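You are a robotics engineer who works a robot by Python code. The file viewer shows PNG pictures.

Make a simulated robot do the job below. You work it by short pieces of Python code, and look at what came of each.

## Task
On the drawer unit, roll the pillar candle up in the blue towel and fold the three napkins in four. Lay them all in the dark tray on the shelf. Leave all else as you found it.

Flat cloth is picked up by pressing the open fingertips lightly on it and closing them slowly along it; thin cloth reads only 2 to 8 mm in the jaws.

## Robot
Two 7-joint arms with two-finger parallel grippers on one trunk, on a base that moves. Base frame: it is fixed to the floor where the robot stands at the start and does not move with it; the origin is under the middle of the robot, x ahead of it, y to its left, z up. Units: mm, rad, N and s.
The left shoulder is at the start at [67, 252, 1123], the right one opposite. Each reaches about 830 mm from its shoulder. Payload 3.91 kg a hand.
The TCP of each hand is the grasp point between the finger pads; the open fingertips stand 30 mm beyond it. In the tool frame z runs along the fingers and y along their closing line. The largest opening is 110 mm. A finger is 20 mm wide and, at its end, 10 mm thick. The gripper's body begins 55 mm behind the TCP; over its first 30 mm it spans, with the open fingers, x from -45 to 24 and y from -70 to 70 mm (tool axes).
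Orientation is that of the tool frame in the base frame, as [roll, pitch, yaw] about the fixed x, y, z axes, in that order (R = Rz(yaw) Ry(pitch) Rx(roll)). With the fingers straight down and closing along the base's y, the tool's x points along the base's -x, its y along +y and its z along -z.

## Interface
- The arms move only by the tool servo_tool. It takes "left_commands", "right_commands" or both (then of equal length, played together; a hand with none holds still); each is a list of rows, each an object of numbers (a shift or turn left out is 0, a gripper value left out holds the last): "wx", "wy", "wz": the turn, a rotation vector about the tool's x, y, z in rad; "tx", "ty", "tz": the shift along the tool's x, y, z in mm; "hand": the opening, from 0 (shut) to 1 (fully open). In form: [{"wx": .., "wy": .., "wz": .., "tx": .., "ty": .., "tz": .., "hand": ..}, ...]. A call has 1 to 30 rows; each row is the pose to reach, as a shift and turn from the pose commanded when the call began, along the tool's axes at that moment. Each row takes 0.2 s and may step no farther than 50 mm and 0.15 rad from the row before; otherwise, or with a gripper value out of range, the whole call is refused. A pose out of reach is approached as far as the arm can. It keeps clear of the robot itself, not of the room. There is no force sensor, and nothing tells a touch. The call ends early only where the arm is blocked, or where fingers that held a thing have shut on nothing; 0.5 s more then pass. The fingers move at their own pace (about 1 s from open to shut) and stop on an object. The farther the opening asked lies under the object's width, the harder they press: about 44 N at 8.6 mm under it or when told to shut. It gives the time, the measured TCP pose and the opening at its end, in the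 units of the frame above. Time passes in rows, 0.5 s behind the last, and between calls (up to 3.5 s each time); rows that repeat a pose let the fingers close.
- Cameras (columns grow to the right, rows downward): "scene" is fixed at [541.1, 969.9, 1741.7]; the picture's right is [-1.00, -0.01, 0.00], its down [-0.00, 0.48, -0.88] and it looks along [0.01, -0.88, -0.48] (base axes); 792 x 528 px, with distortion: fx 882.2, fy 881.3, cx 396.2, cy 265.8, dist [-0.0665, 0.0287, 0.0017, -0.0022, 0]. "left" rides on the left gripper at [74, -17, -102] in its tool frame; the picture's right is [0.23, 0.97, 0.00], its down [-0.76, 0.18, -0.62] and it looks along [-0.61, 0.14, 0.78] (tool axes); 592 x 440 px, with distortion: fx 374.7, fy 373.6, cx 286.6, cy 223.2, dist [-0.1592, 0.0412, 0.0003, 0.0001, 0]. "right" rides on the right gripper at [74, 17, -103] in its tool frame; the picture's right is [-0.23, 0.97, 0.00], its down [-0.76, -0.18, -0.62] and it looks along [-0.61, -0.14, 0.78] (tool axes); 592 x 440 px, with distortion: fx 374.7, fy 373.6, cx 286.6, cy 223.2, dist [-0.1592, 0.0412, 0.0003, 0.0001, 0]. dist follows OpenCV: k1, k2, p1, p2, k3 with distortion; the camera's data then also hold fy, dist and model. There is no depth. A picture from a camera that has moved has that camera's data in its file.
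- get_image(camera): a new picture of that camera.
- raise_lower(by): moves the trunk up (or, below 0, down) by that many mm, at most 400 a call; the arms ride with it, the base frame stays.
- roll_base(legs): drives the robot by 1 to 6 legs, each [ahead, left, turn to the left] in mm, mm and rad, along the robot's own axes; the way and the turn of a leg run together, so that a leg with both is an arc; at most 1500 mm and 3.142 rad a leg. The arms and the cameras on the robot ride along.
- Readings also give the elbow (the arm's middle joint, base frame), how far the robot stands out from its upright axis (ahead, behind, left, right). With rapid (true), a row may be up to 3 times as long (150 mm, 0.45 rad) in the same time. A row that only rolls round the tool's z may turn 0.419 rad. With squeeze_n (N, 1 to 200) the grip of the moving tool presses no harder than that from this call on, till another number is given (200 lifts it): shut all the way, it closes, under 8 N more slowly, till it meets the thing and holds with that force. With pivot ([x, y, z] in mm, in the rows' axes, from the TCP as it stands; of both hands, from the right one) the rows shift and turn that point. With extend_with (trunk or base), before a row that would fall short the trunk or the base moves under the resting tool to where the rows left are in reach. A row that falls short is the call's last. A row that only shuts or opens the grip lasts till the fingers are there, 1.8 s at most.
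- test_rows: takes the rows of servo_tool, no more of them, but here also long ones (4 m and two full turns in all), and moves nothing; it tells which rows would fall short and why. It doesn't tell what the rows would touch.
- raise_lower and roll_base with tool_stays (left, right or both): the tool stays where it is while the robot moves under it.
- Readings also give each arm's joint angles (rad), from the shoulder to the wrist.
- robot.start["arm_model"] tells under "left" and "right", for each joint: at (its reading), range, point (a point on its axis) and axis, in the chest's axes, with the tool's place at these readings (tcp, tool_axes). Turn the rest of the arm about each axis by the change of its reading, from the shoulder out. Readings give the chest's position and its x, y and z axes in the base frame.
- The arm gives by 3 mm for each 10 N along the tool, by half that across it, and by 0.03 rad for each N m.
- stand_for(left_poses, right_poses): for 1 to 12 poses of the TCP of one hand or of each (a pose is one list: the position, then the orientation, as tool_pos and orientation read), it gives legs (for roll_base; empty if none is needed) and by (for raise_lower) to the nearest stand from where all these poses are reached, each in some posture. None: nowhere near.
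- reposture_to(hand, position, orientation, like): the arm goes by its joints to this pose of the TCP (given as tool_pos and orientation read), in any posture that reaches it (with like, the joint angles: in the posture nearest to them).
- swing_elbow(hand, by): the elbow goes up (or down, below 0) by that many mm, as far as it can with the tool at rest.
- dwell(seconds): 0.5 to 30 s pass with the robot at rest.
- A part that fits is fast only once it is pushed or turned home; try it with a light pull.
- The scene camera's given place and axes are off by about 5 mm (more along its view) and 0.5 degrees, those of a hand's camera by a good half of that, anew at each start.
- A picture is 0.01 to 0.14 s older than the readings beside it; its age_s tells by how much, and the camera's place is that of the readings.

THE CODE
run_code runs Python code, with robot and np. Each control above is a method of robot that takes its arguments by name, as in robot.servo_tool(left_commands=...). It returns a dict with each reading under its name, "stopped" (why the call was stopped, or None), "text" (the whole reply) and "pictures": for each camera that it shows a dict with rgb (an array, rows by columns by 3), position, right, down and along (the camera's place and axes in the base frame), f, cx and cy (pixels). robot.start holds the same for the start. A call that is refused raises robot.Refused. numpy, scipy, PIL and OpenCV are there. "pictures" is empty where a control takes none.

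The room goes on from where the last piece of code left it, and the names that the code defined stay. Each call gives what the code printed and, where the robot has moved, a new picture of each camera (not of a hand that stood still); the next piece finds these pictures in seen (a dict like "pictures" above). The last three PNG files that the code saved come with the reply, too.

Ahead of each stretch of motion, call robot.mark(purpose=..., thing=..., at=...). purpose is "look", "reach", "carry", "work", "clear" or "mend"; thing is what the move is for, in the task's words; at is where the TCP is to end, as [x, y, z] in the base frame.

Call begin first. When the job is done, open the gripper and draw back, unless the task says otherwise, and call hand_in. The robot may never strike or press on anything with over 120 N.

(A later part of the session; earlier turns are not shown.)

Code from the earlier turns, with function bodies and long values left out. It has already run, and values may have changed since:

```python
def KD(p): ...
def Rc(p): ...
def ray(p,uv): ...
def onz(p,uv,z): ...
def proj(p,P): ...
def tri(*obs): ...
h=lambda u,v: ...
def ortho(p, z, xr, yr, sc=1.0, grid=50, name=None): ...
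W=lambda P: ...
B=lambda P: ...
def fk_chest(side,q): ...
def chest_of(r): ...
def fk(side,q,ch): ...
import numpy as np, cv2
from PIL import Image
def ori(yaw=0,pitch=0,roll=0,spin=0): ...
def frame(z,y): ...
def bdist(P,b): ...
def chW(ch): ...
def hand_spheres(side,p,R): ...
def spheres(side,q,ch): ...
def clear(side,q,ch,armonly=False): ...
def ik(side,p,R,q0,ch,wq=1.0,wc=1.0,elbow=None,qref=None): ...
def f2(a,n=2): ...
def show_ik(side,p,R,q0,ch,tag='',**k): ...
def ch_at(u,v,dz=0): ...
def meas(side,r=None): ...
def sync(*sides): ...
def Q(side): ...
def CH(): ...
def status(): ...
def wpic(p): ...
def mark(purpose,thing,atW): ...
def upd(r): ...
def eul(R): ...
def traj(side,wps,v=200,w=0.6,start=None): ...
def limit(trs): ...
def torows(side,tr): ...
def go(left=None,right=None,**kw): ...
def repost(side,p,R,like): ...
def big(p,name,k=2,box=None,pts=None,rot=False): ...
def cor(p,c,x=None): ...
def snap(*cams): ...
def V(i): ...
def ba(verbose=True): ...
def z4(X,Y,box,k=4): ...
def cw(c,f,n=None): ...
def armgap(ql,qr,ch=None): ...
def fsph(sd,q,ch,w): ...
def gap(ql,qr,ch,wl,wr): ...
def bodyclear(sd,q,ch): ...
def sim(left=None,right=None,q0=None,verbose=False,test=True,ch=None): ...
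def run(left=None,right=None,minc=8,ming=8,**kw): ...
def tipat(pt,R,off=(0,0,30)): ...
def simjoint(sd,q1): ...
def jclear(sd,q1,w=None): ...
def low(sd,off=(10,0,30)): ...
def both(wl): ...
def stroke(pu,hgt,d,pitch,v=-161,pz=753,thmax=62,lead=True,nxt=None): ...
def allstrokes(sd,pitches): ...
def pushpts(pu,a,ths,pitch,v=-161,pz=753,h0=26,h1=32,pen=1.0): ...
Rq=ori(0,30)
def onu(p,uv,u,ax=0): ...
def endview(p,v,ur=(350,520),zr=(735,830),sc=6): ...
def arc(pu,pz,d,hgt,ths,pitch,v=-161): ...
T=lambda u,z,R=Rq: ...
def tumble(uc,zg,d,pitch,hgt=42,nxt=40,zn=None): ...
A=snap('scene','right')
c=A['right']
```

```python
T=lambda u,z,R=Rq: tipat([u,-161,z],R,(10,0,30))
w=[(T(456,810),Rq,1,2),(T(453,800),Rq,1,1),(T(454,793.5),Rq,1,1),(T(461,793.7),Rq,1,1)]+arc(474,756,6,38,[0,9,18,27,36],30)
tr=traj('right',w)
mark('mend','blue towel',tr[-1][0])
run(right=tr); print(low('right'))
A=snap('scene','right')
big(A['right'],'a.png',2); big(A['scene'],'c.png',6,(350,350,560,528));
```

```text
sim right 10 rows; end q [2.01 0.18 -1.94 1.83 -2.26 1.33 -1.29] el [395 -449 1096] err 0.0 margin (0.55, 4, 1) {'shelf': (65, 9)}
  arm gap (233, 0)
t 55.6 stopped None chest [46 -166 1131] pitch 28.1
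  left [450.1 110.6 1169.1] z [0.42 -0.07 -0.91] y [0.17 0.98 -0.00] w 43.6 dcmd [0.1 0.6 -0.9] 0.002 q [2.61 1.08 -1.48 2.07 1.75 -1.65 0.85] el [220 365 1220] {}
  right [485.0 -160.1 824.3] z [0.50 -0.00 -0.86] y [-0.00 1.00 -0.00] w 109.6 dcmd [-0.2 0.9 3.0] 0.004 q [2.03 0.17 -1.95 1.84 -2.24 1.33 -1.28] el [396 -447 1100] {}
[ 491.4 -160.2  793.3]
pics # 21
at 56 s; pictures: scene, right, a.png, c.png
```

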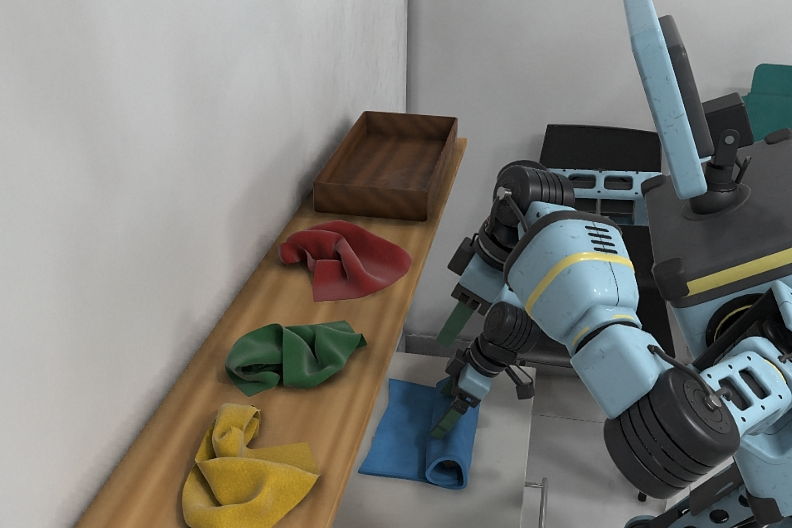

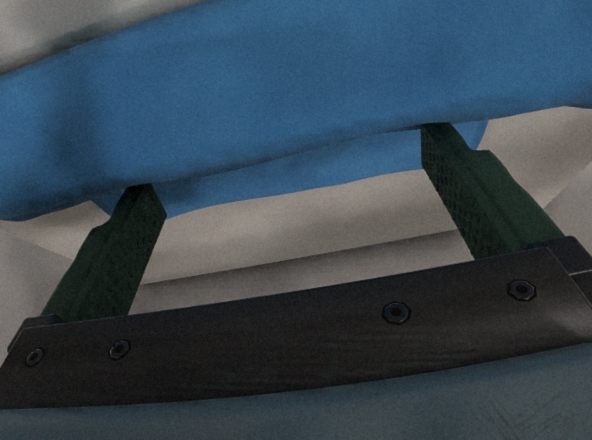

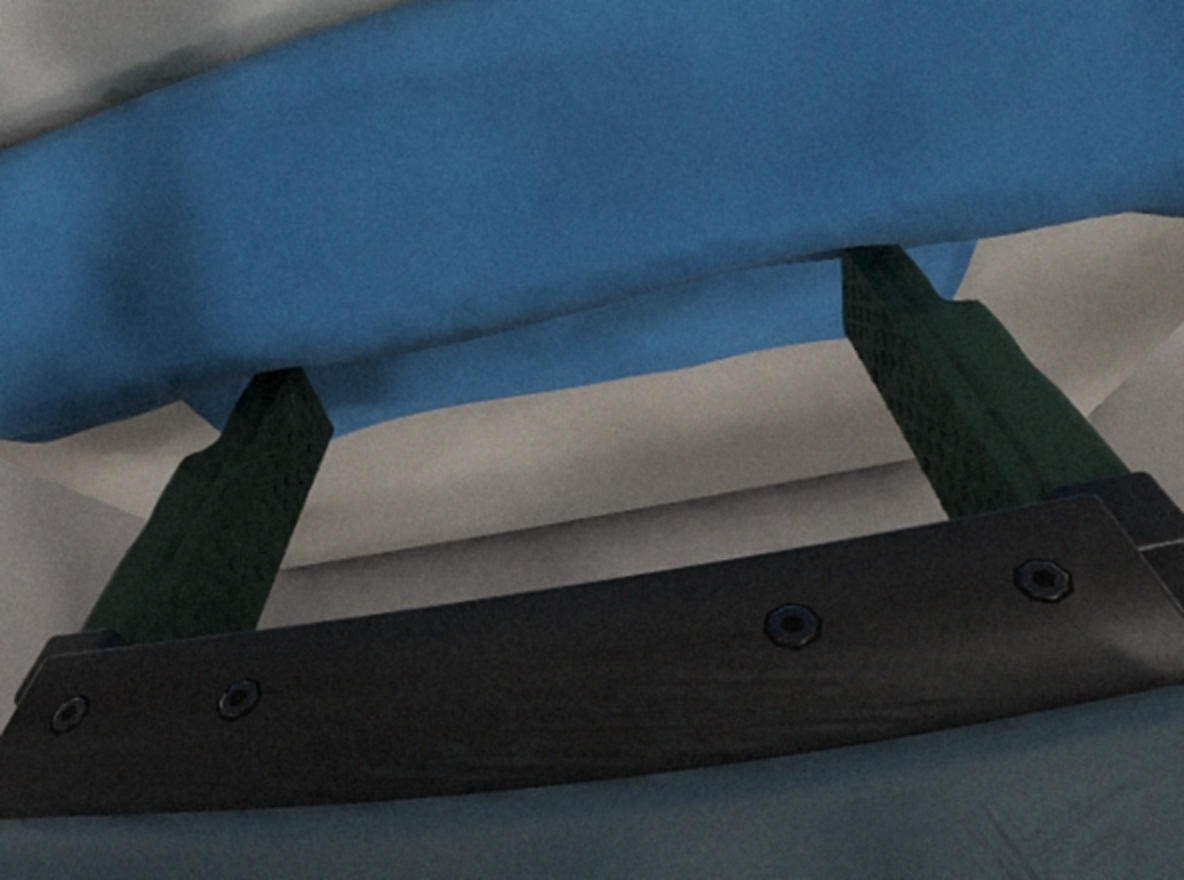

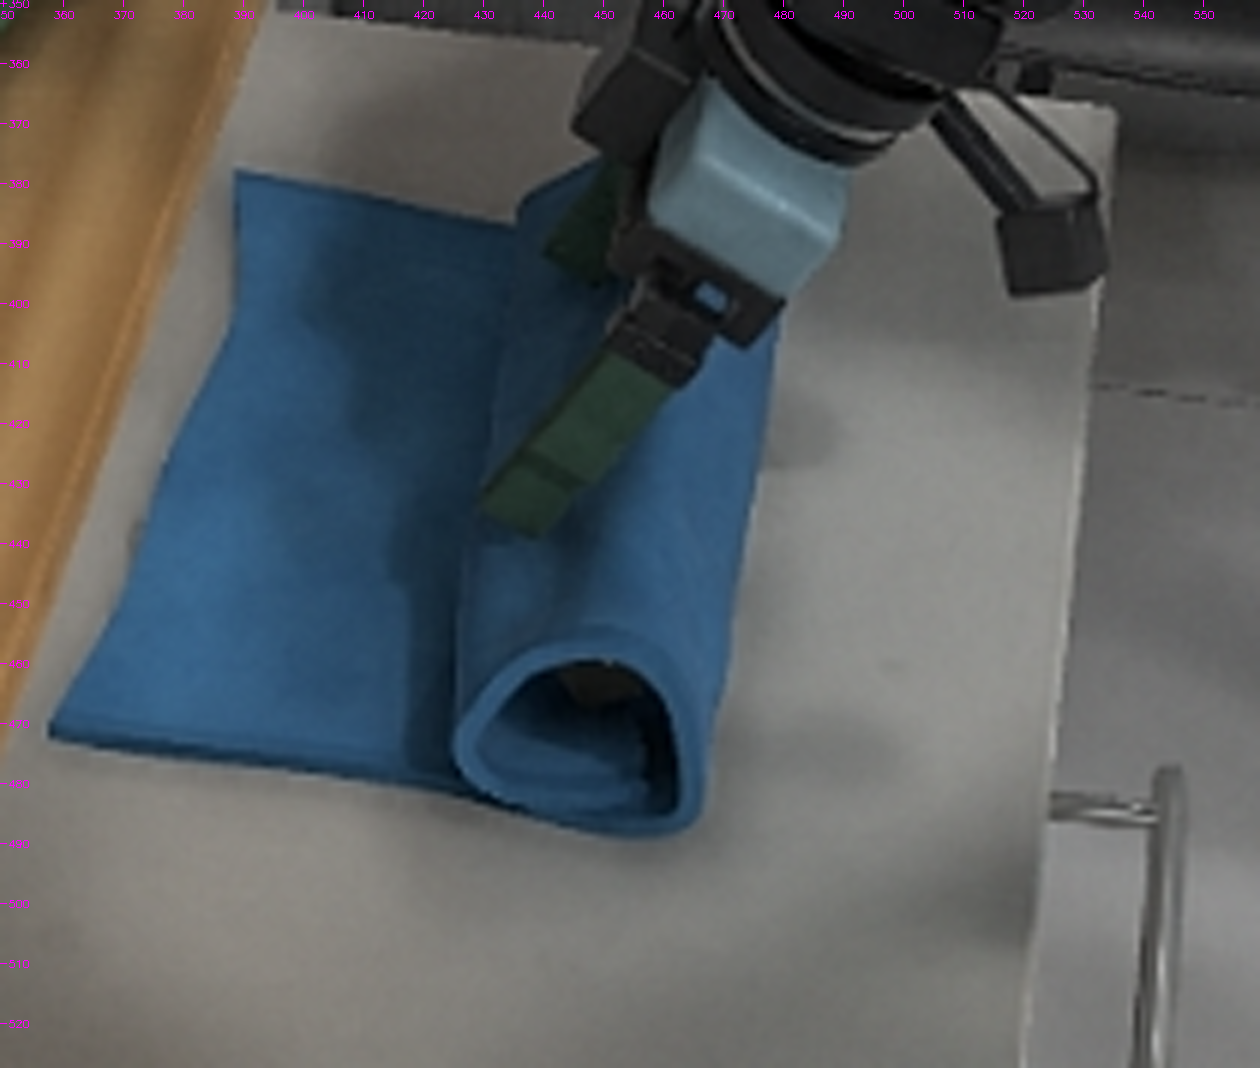

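```python
w=arc(474,756,6,38.5,[45,54,63,71],30)+[(T(519,777),Rq,1,1),(T(532,791),Rq,1,1),(T(527,811),Rq,1,1),(T(503,817),Rq,1,1)]
tr=traj('right',w)
mark('work','blue towel',tr[-1][0])
run(right=tr); print(low('right'))
A=snap('scene','right')
big(A['right'],'a.png',2); big(A['scene'],'c.png',6,(350,350,560,528));
```

```text
sim right 8 rows; end q [2.07 0.19 -1.92 1.83 -2.19 1.32 -1.33] el [396 -452 1115] err 0.0 margin (0.57, 2, 5) {'shelf': (41, 6), 'tray': (79, 6)}
  arm gap (224, 6)
t 57.7 stopped None chest [46 -167 1131] pitch 28.1
  left [450.3 110.5 1169.1] z [0.42 -0.07 -0.91] y [0.17 0.98 -0.00] w 43.6 dcmd [0.3 0.5 -0.9] 0.002 q [2.61 1.07 -1.48 2.07 1.75 -1.65 0.85] el [220 365 1220] {}
  right [497.1 -160.8 848.2] z [0.50 -0.00 -0.87] y [0.00 1.00 -0.00] w 109.6 dcmd [0.4 0.2 0.2] 0.004 q [2.07 0.19 -1.91 1.83 -2.19 1.33 -1.33] el [396 -452 1114] {'shelf': 57}
[ 503.3 -160.9  817.2]
pics # 22
at 58 s; pictures: scene, right, a.png, c.png
```

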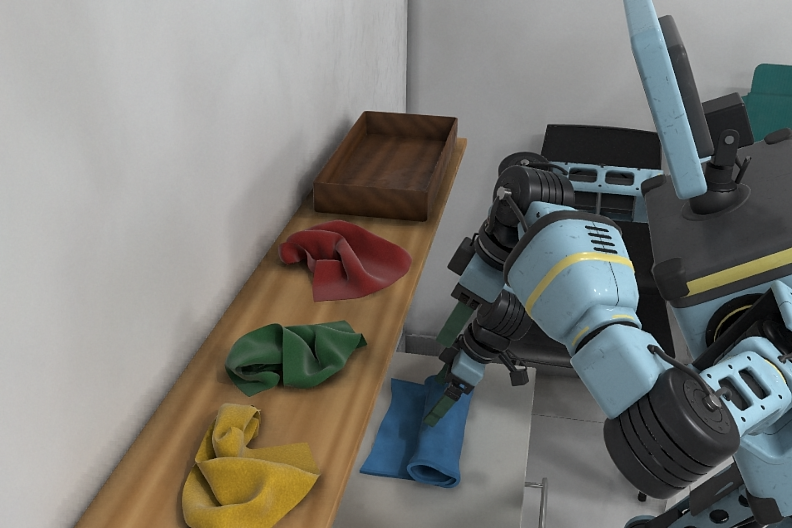

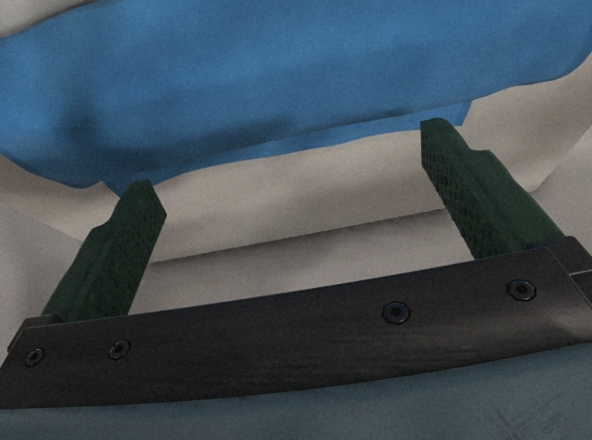

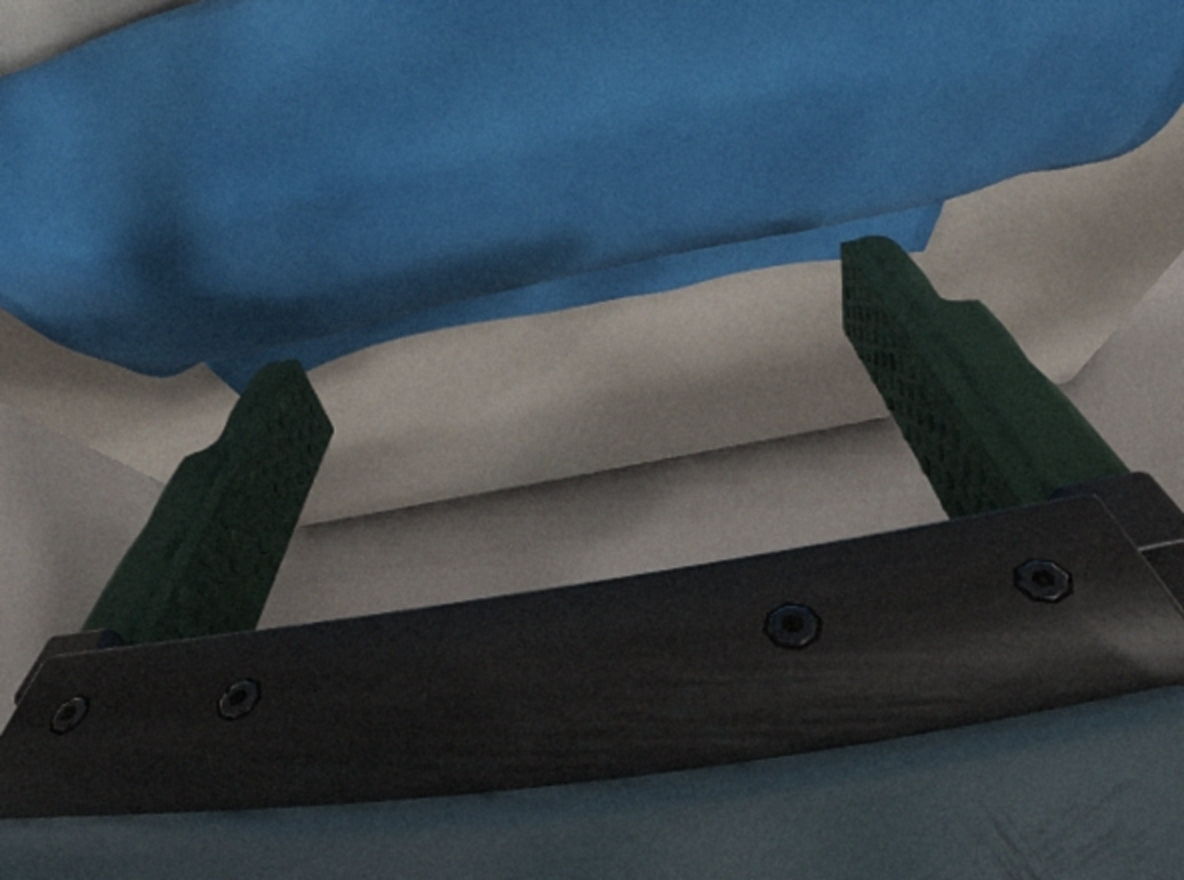

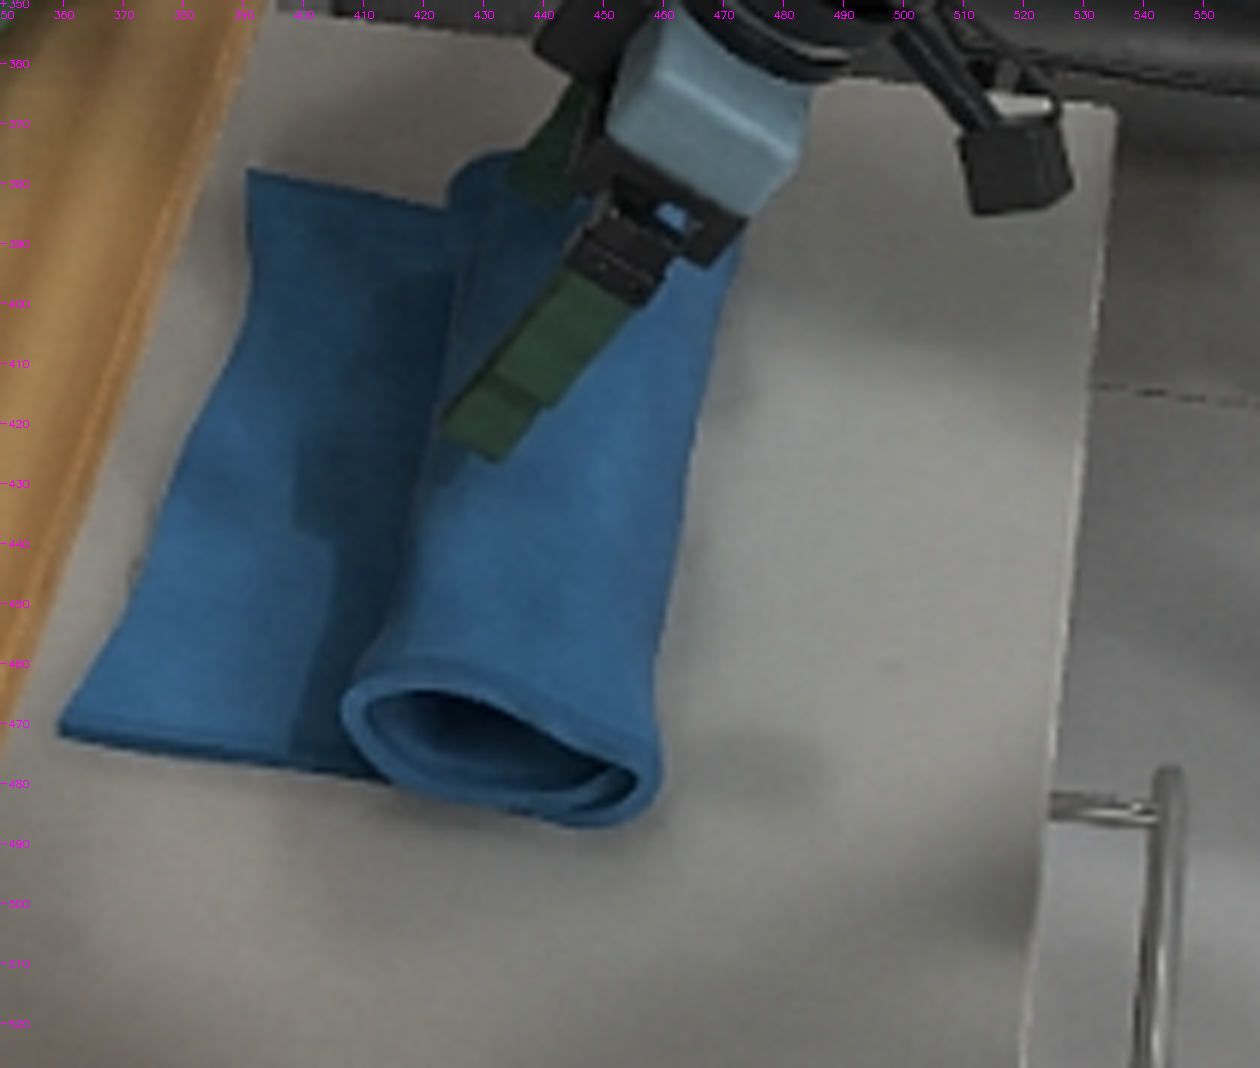

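```python
c=A['right']
o=onz(c,h(600,266),800); print(o, onz(c,h(860,216),800), onz(c,h(330,322),800))
print('tail',onz(A['scene'],z4(60,728,(350,350),6),752))
pu=o[0]-1.5
def stroke2(pu,ztop,pitch,hgt=42,press=4,d=6):
    R=ori(0,pitch); T=lambda u,z: tipat([u,-161,z],R,(10,0,30)); pz=ztop-hgt
    a=[(T(pu-20,ztop+5),R,1,1),(T(pu-20,ztop-press-.3),R,1,1),(T(pu-13,ztop-press),R,1,1)]+arc(pu,pz,d,hgt-press,[0,9,18,27,36],pitch)
    b=arc(pu,pz,d,hgt-press+.5,[45,54,63,71],pitch)+[(T(pu+hgt+3,pz+21),R,1,1),(T(pu+hgt+16,pz+35),R,1,1),(T(pu+hgt+11,ztop+15),R,1,1),(T(pu+29,ztop+21),R,1,1)]
    return a,b
a,b=stroke2(pu,798,30)
mark('work','blue towel',b[-1][0])
run(right=traj('right',a)); print(low('right'))
A=snap('scene','right')
big(A['scene'],'c.png',6,(350,350,560,528));
```

```text
[ 521.  -152.5  800. ] [521.7 -94.  800. ] [ 518.9 -217.4  800. ]
tail [619.6 -46.6 752. ]
sim right 8 rows; end q [2.02 0.17 -1.94 1.68 -2.21 1.24 -1.41] el [396 -446 1098] err 0.0 margin (0.57, 2, 7) {'shelf': (37, 7), 'tray': (78, 7)}
  arm gap (231, 0)
t 59.7 stopped None chest [46 -167 1131] pitch 28.0
  left [450.1 110.5 1169.2] z [0.42 -0.07 -0.91] y [0.17 0.98 -0.00] w 43.6 dcmd [0.1 0.5 -0.8] 0.002 q [2.61 1.08 -1.48 2.07 1.75 -1.65 0.85] el [220 365 1220] {}
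  right [531.4 -159.9 824.4] z [0.50 -0.00 -0.86] y [-0.00 1.00 -0.00] w 109.6 dcmd [0.7 1.1 3.1] 0.006 q [2.02 0.16 -1.93 1.68 -2.21 1.25 -1.42] el [397 -445 1099] {'shelf': 36}
[ 537.8 -160.   793.4]
pics # 23
at 60 s; pictures: scene, right, c.png
```

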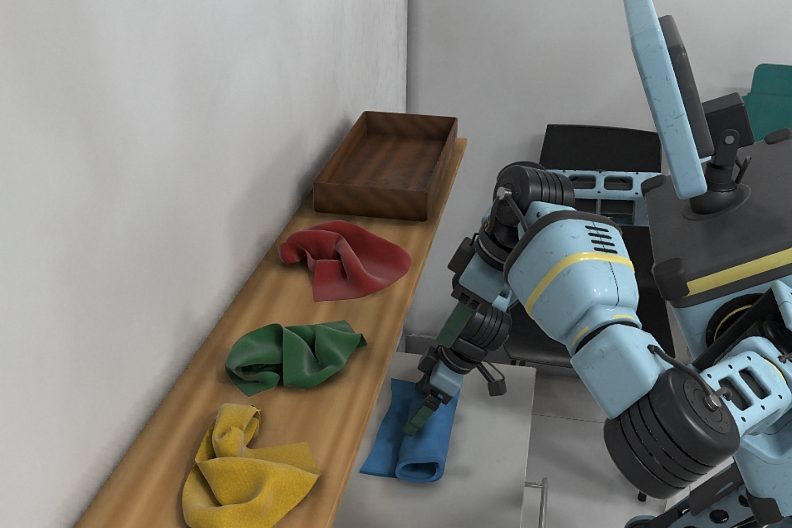

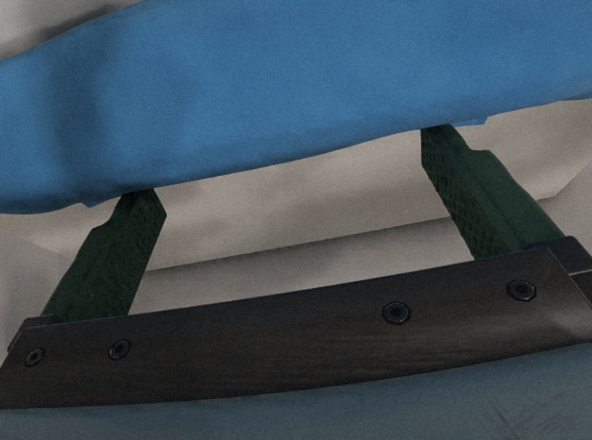

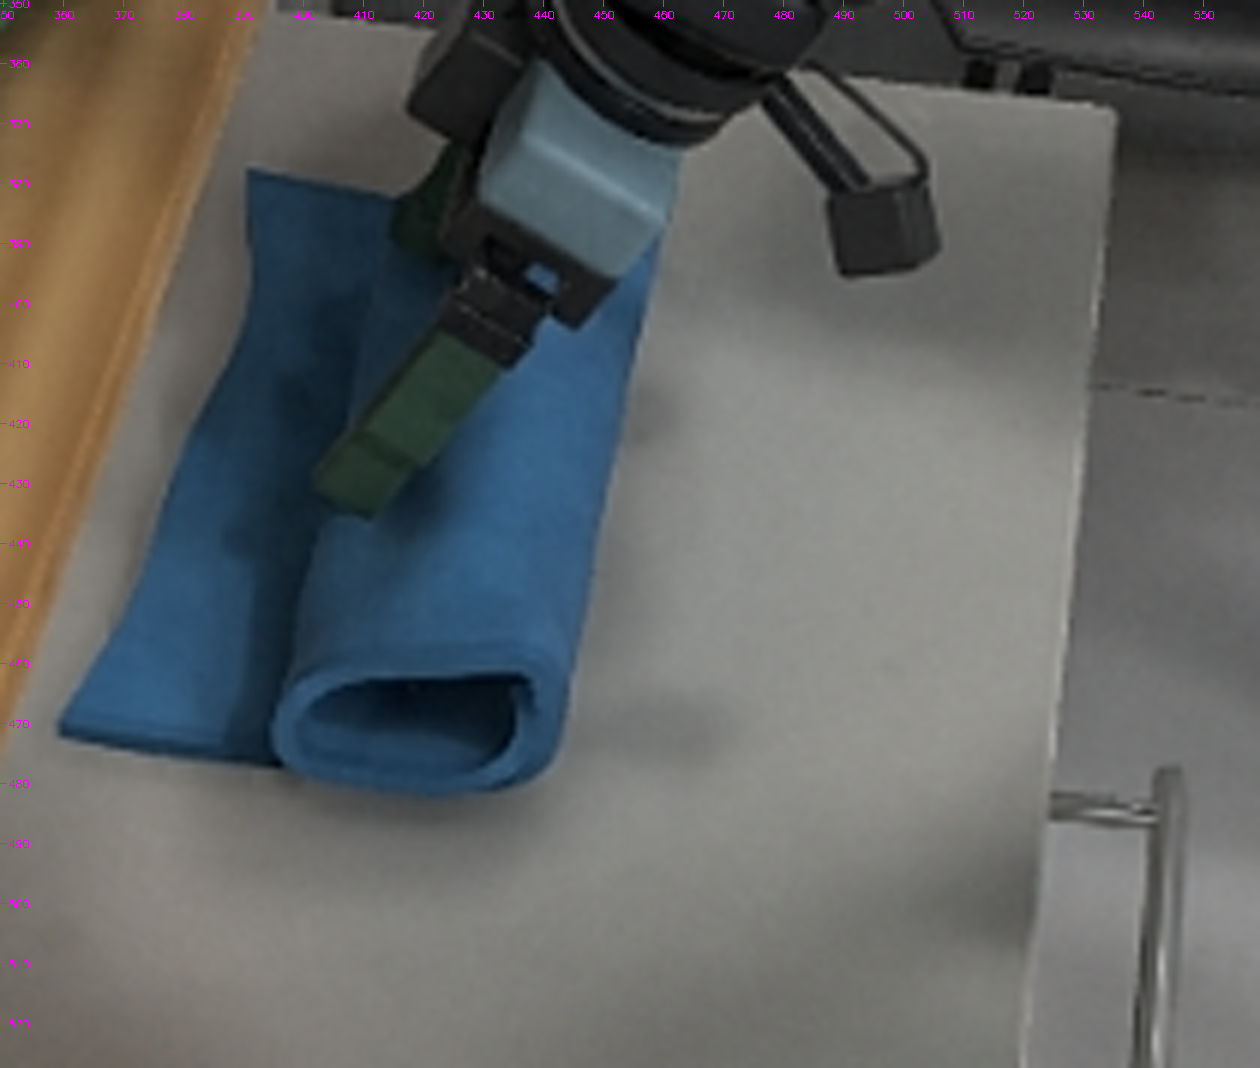

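```python
pz=756; hgt=42
b=arc(pu,pz,6,38.5,[45,54,63,71],30)
for u,z,pt in ((pu+45,777,32),(pu+58,791,36),(pu+54,813,41),(pu+30,820,40)):
    b.append((tipat([u,-161,z],ori(0,pt),(10,0,30)),ori(0,pt),1,1))
mark('work','blue towel',b[-1][0])
run(right=traj('right',b)); print(low('right'))
A=snap('scene','right')
big(A['right'],'a.png',2); big(A['scene'],'c.png',6,(350,350,560,528));
```

```text
sim right 8 rows; end q [2.06 0.17 -1.95 1.76 -2.38 1.31 -1.30] el [396 -447 1109] err 0.0 margin (0.47, 5, 6) {'shelf': (27, 5), 'tray': (71, 5)}
  arm gap (231, 7)
t 61.7 stopped None chest [46 -166 1132] pitch 28.0
  left [450.3 110.5 1169.0] z [0.42 -0.07 -0.91] y [0.17 0.98 -0.00] w 43.6 dcmd [0.3 0.5 -1.0] 0.002 q [2.60 1.08 -1.48 2.07 1.75 -1.65 0.85] el [220 365 1220] {}
  right [538.2 -161.1 849.7] z [0.64 0.00 -0.77] y [-0.00 1.00 -0.00] w 109.6 dcmd [0.3 -0.1 0.3] 0.004 q [2.07 0.17 -1.97 1.76 -2.37 1.30 -1.29] el [397 -446 1114] {'shelf': 48}
[ 549.8 -161.1  820.3]
pics # 24
at 62 s; pictures: scene, right, a.png, c.png
```

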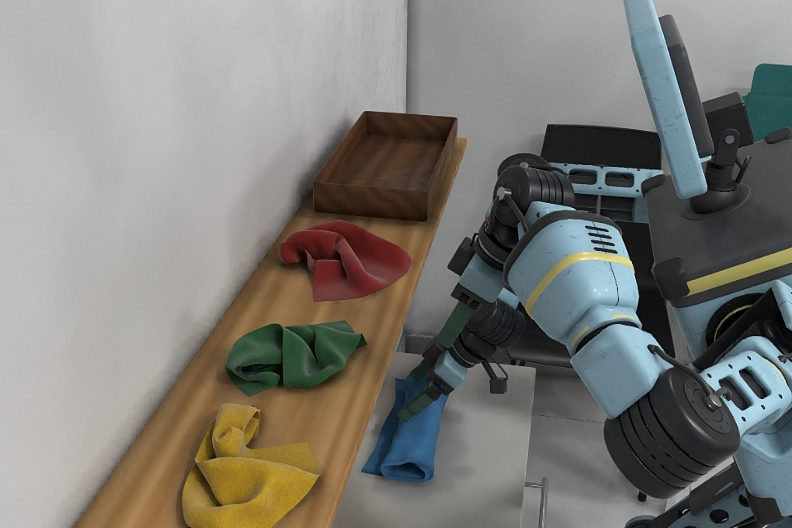

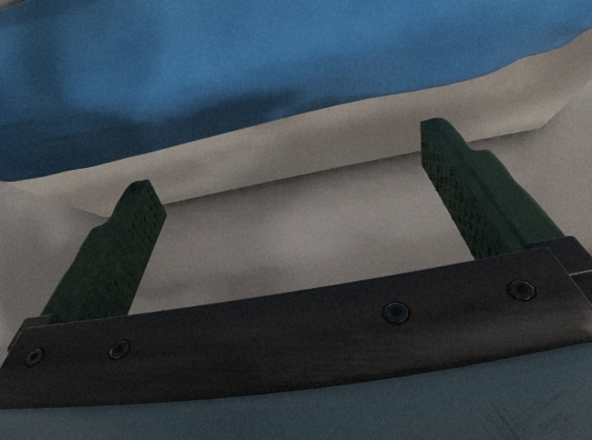

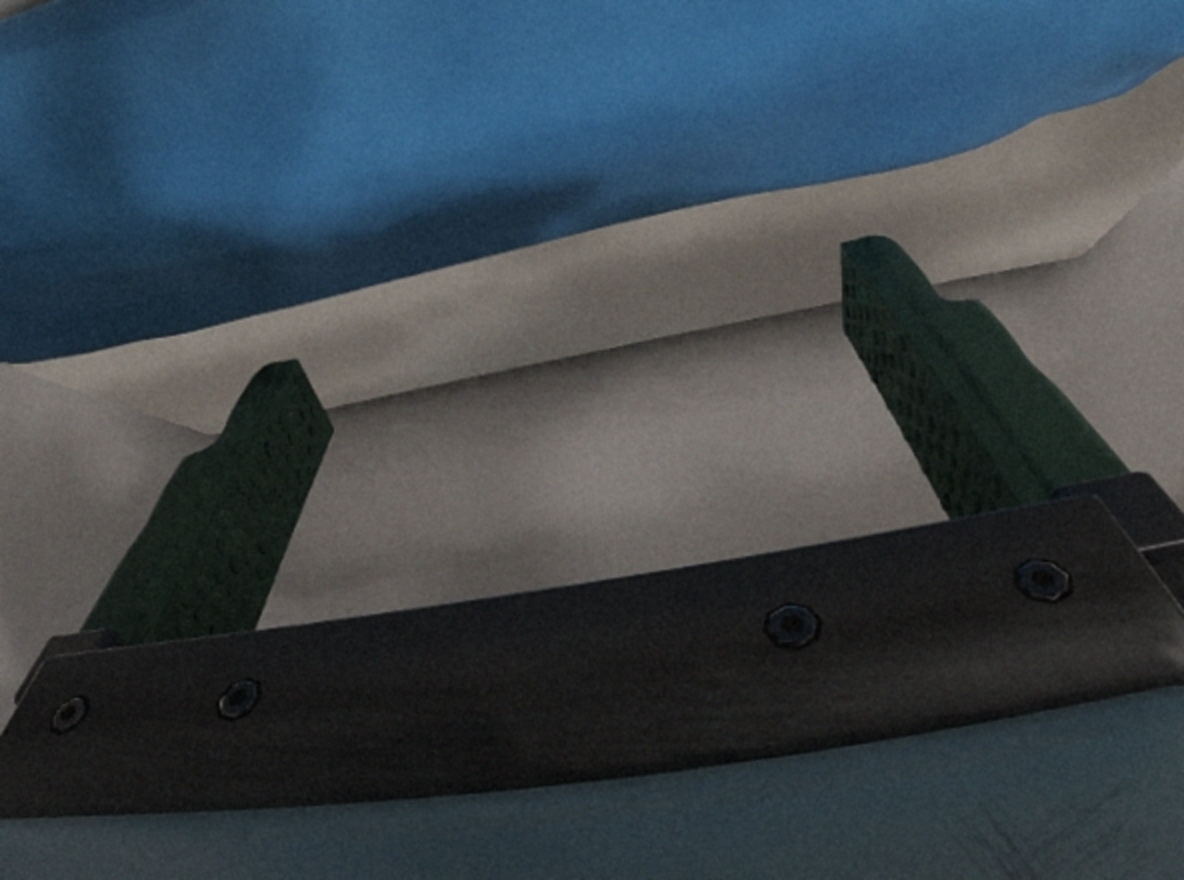

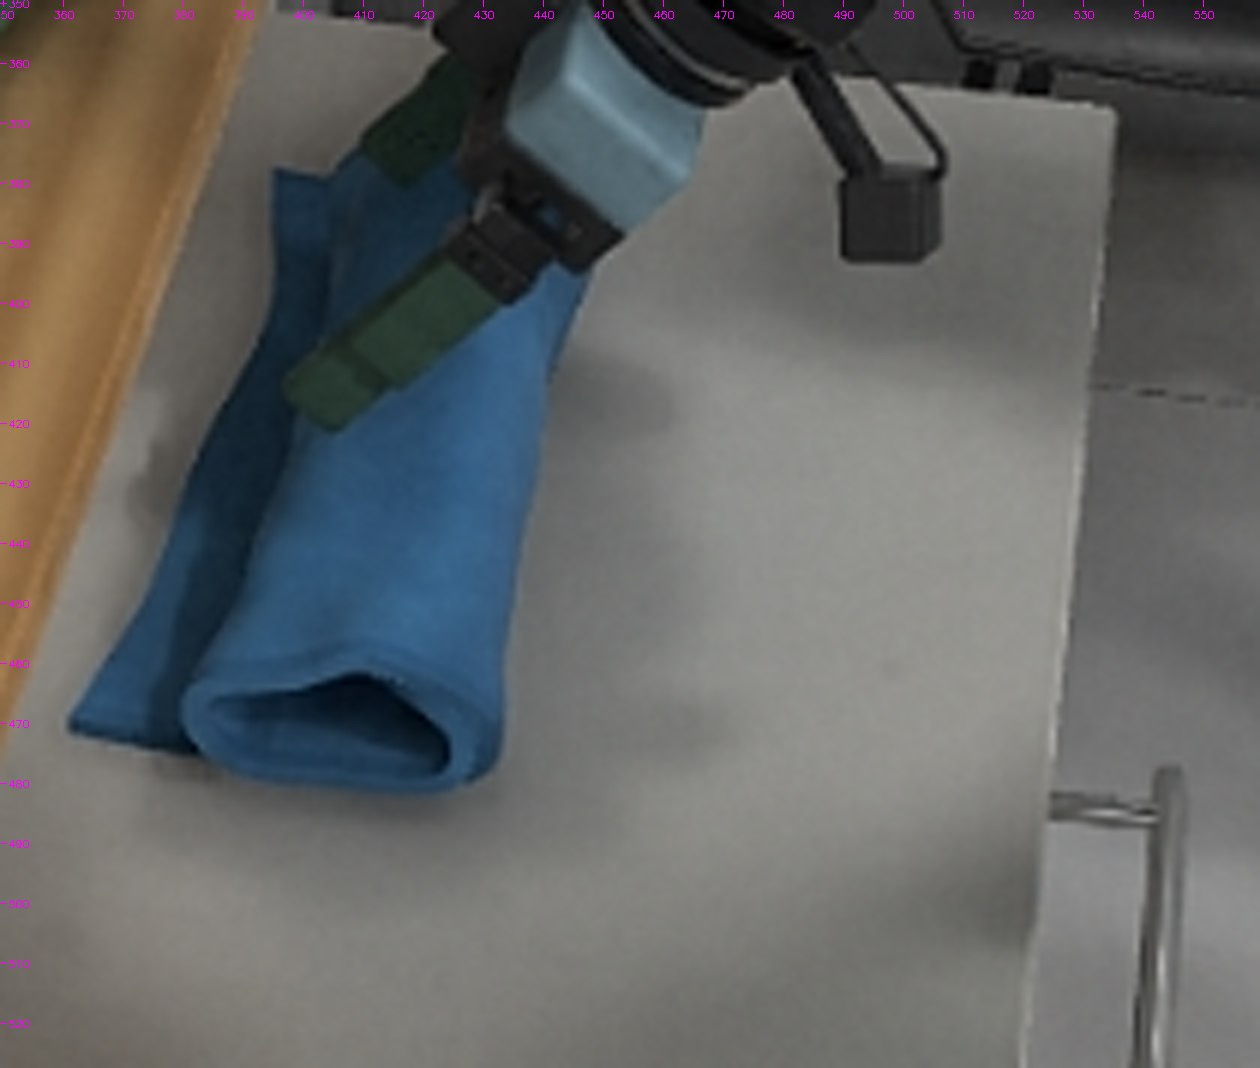

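```python
c=A['right']
for z in (798,802,806): print(onz(c,h(600,228),z), onz(c,h(860,178),z), onz(c,h(330,298),z))
ortho(A['scene'],775,(440,660),(-350,20),3,grid=20,name='a.png')
pu=559
for pitch in (33,38):
    a,b=stroke2(pu,799,pitch)
    b=b[:3]+[(tipat([u,-161,z],ori(0,pt),(10,0,30)),ori(0,pt),1,1) for u,z,pt in ((pu+43,781,pitch+1),(pu+58,793,pitch+6),(pu+54,815,pitch+12),(pu+25,825,pitch+8))]
    sim(right=traj('right',a+b))
```

```text
[ 569.2 -150.9  798. ] [570.1 -91.8 798. ] [ 572.7 -219.1  798. ]
[ 561.7 -150.5  802. ] [562.6 -94.2 802. ] [ 565.  -215.3  802. ]
[ 554.3 -150.   806. ] [555.1 -96.7 806. ] [ 557.4 -211.5  806. ]
sim right 15 rows; end q [2.06 0.16 -1.95 1.65 -2.36 1.24 -1.36] el [397 -443 1112] err 0.0 margin (0.41, 5, 13) {'shelf': (9, 12), 'tray': (60, 12)}
  arm gap (227, 14)
sim right 15 rows; end q [2.06 0.15 -1.99 1.69 -2.48 1.27 -1.28] el [397 -441 1110] err 0.0 margin (0.3, 5, 13) {'shelf': (23, 12), 'unit': (76, 12), 'tray': (70, 12)}
  arm gap (234, 14)
at 62 s; pictures: scene, a.png
```

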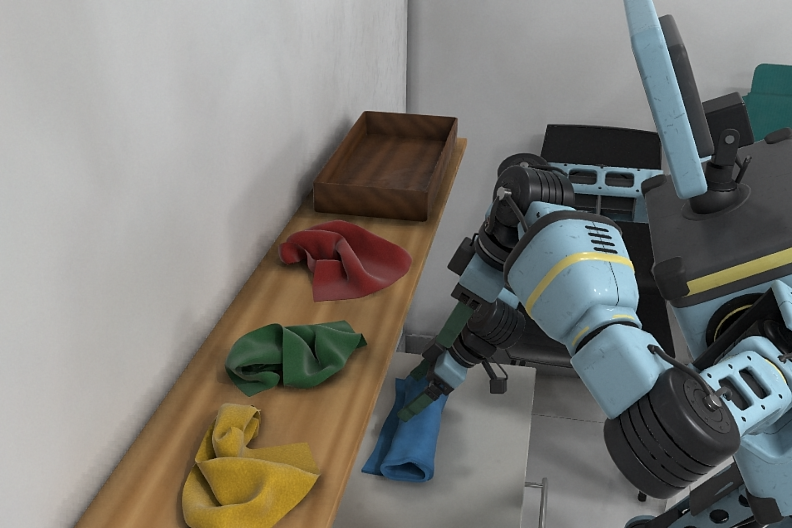

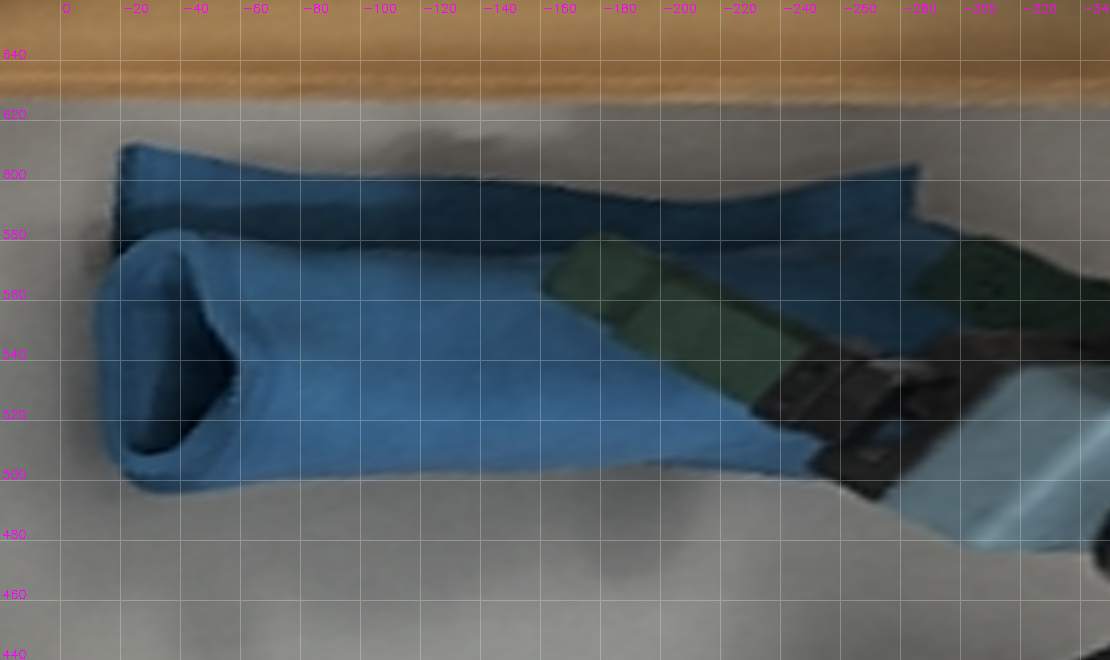

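```python
pu=560; pitch=37
a,b=stroke2(pu,799.5,pitch,hgt=43)
b=b[:3]+[(tipat([u,-161,z],ori(0,pt),(10,0,30)),ori(0,pt),1,1) for u,z,pt in ((pu+44,782,pitch+1),(pu+60,795,pitch+6),(pu+55,817,pitch+12),(pu+20,828,pitch+8))]
mark('work','blue towel',b[-1][0])
run(right=traj('right',a)); print(low('right'))
A=snap('scene','right')
big(A['scene'],'c.png',6,(330,350,500,510));
```

```text
sim right 8 rows; end q [2.02 0.14 -1.98 1.60 -2.33 1.19 -1.39] el [397 -438 1097] err 0.0 margin (0.51, 5, 1) {'shelf': (28, 7), 'tray': (72, 7)}
  arm gap (236, 0)
t 63.6 stopped None chest [46 -166 1132] pitch 28.0
  left [450.0 110.3 1169.1] z [0.42 -0.07 -0.91] y [0.17 0.98 -0.00] w 43.6 dcmd [-0.0 0.3 -0.9] 0.002 q [2.60 1.08 -1.48 2.07 1.75 -1.65 0.85] el [220 365 1220] {}
  right [569.0 -160.4 824.9] z [0.61 -0.00 -0.79] y [-0.00 1.00 -0.00] w 109.6 dcmd [1.0 0.6 3.3] 0.011 q [2.02 0.14 -1.97 1.60 -2.33 1.20 -1.39] el [397 -438 1098] {'shelf': 28}
[ 579.4 -160.5  795. ]
pics # 25
at 64 s; pictures: scene, right, c.png
```

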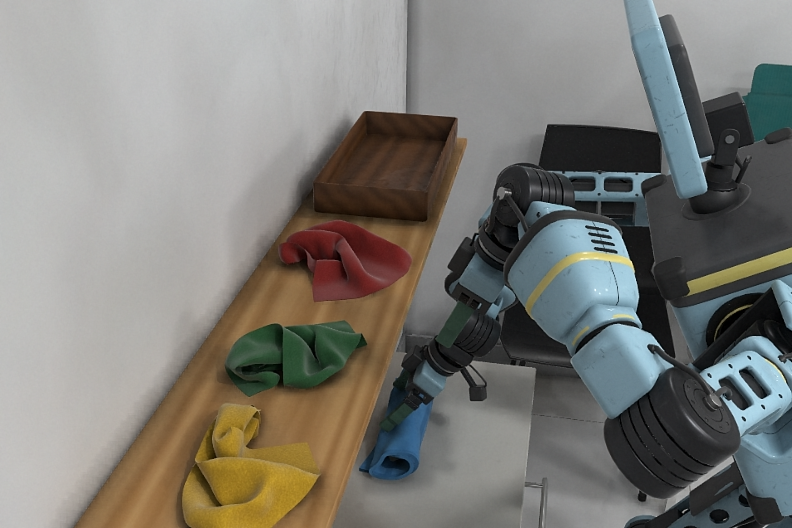

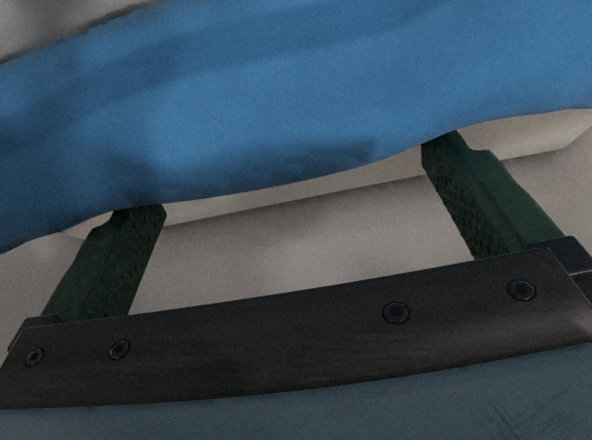

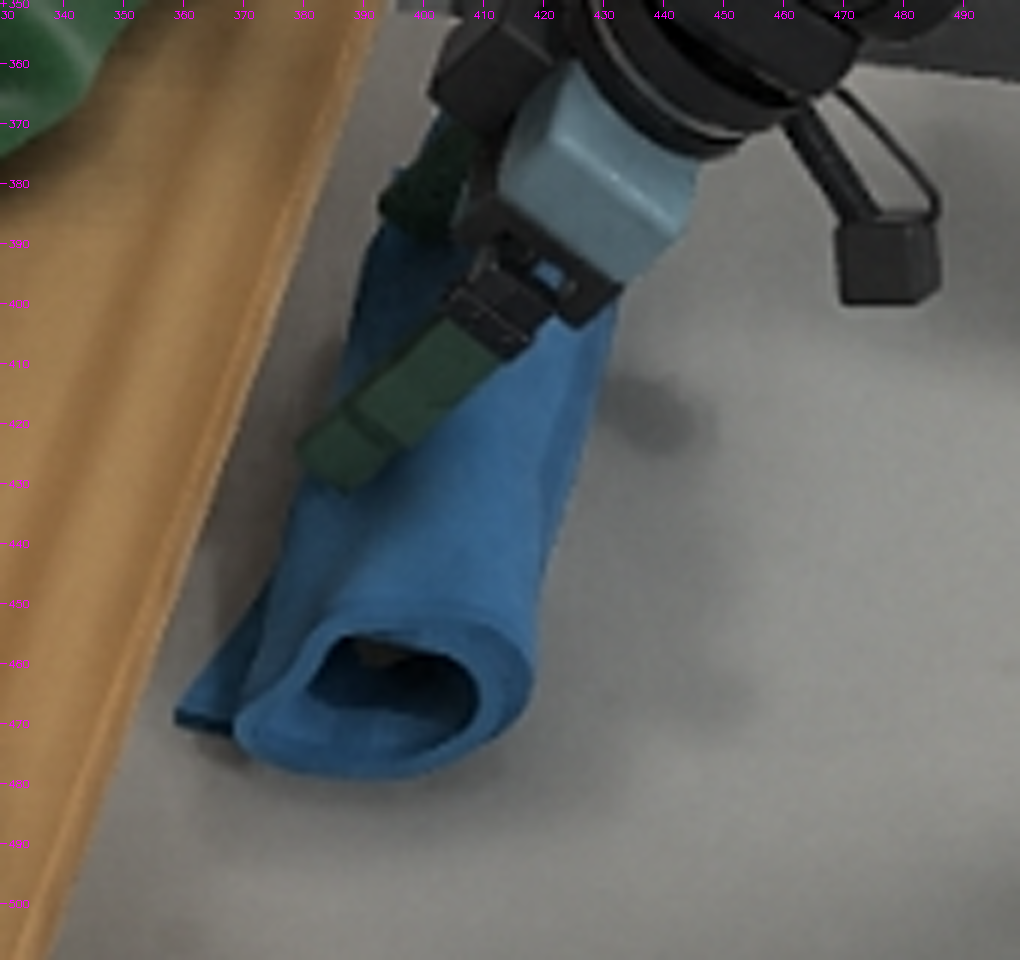

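```python
run(right=traj('right',b)); print(low('right'))
A=snap('scene','right')
big(A['scene'],'c.png',6,(330,350,500,510));
ortho(A['scene'],777,(480,660),(-350,20),3,grid=20,name='a.png');
```

```text
sim right 7 rows; end q [2.06 0.16 -1.97 1.70 -2.45 1.28 -1.29] el [397 -443 1111] err 0.0 margin (0.32, 5, 5) {'shelf': (18, 4), 'tray': (66, 4)}
  arm gap (231, 6)
t 65.6 stopped None chest [46 -166 1132] pitch 28.0
  left [450.5 110.5 1169.0] z [0.42 -0.08 -0.91] y [0.17 0.98 -0.00] w 43.6 dcmd [0.5 0.5 -1.0] 0.003 q [2.60 1.08 -1.48 2.07 1.75 -1.65 0.85] el [220 365 1220] {}
  right [566.0 -161.3 856.1] z [0.71 0.00 -0.70] y [-0.00 1.00 -0.00] w 109.6 dcmd [0.2 -0.3 -0.2] 0.004 q [2.06 0.16 -1.98 1.70 -2.46 1.28 -1.29] el [397 -444 1112] {'shelf': 38}
[ 580.3 -161.2  827.9]
pics # 26
at 66 s; pictures: scene, right, c.png, a.png
```

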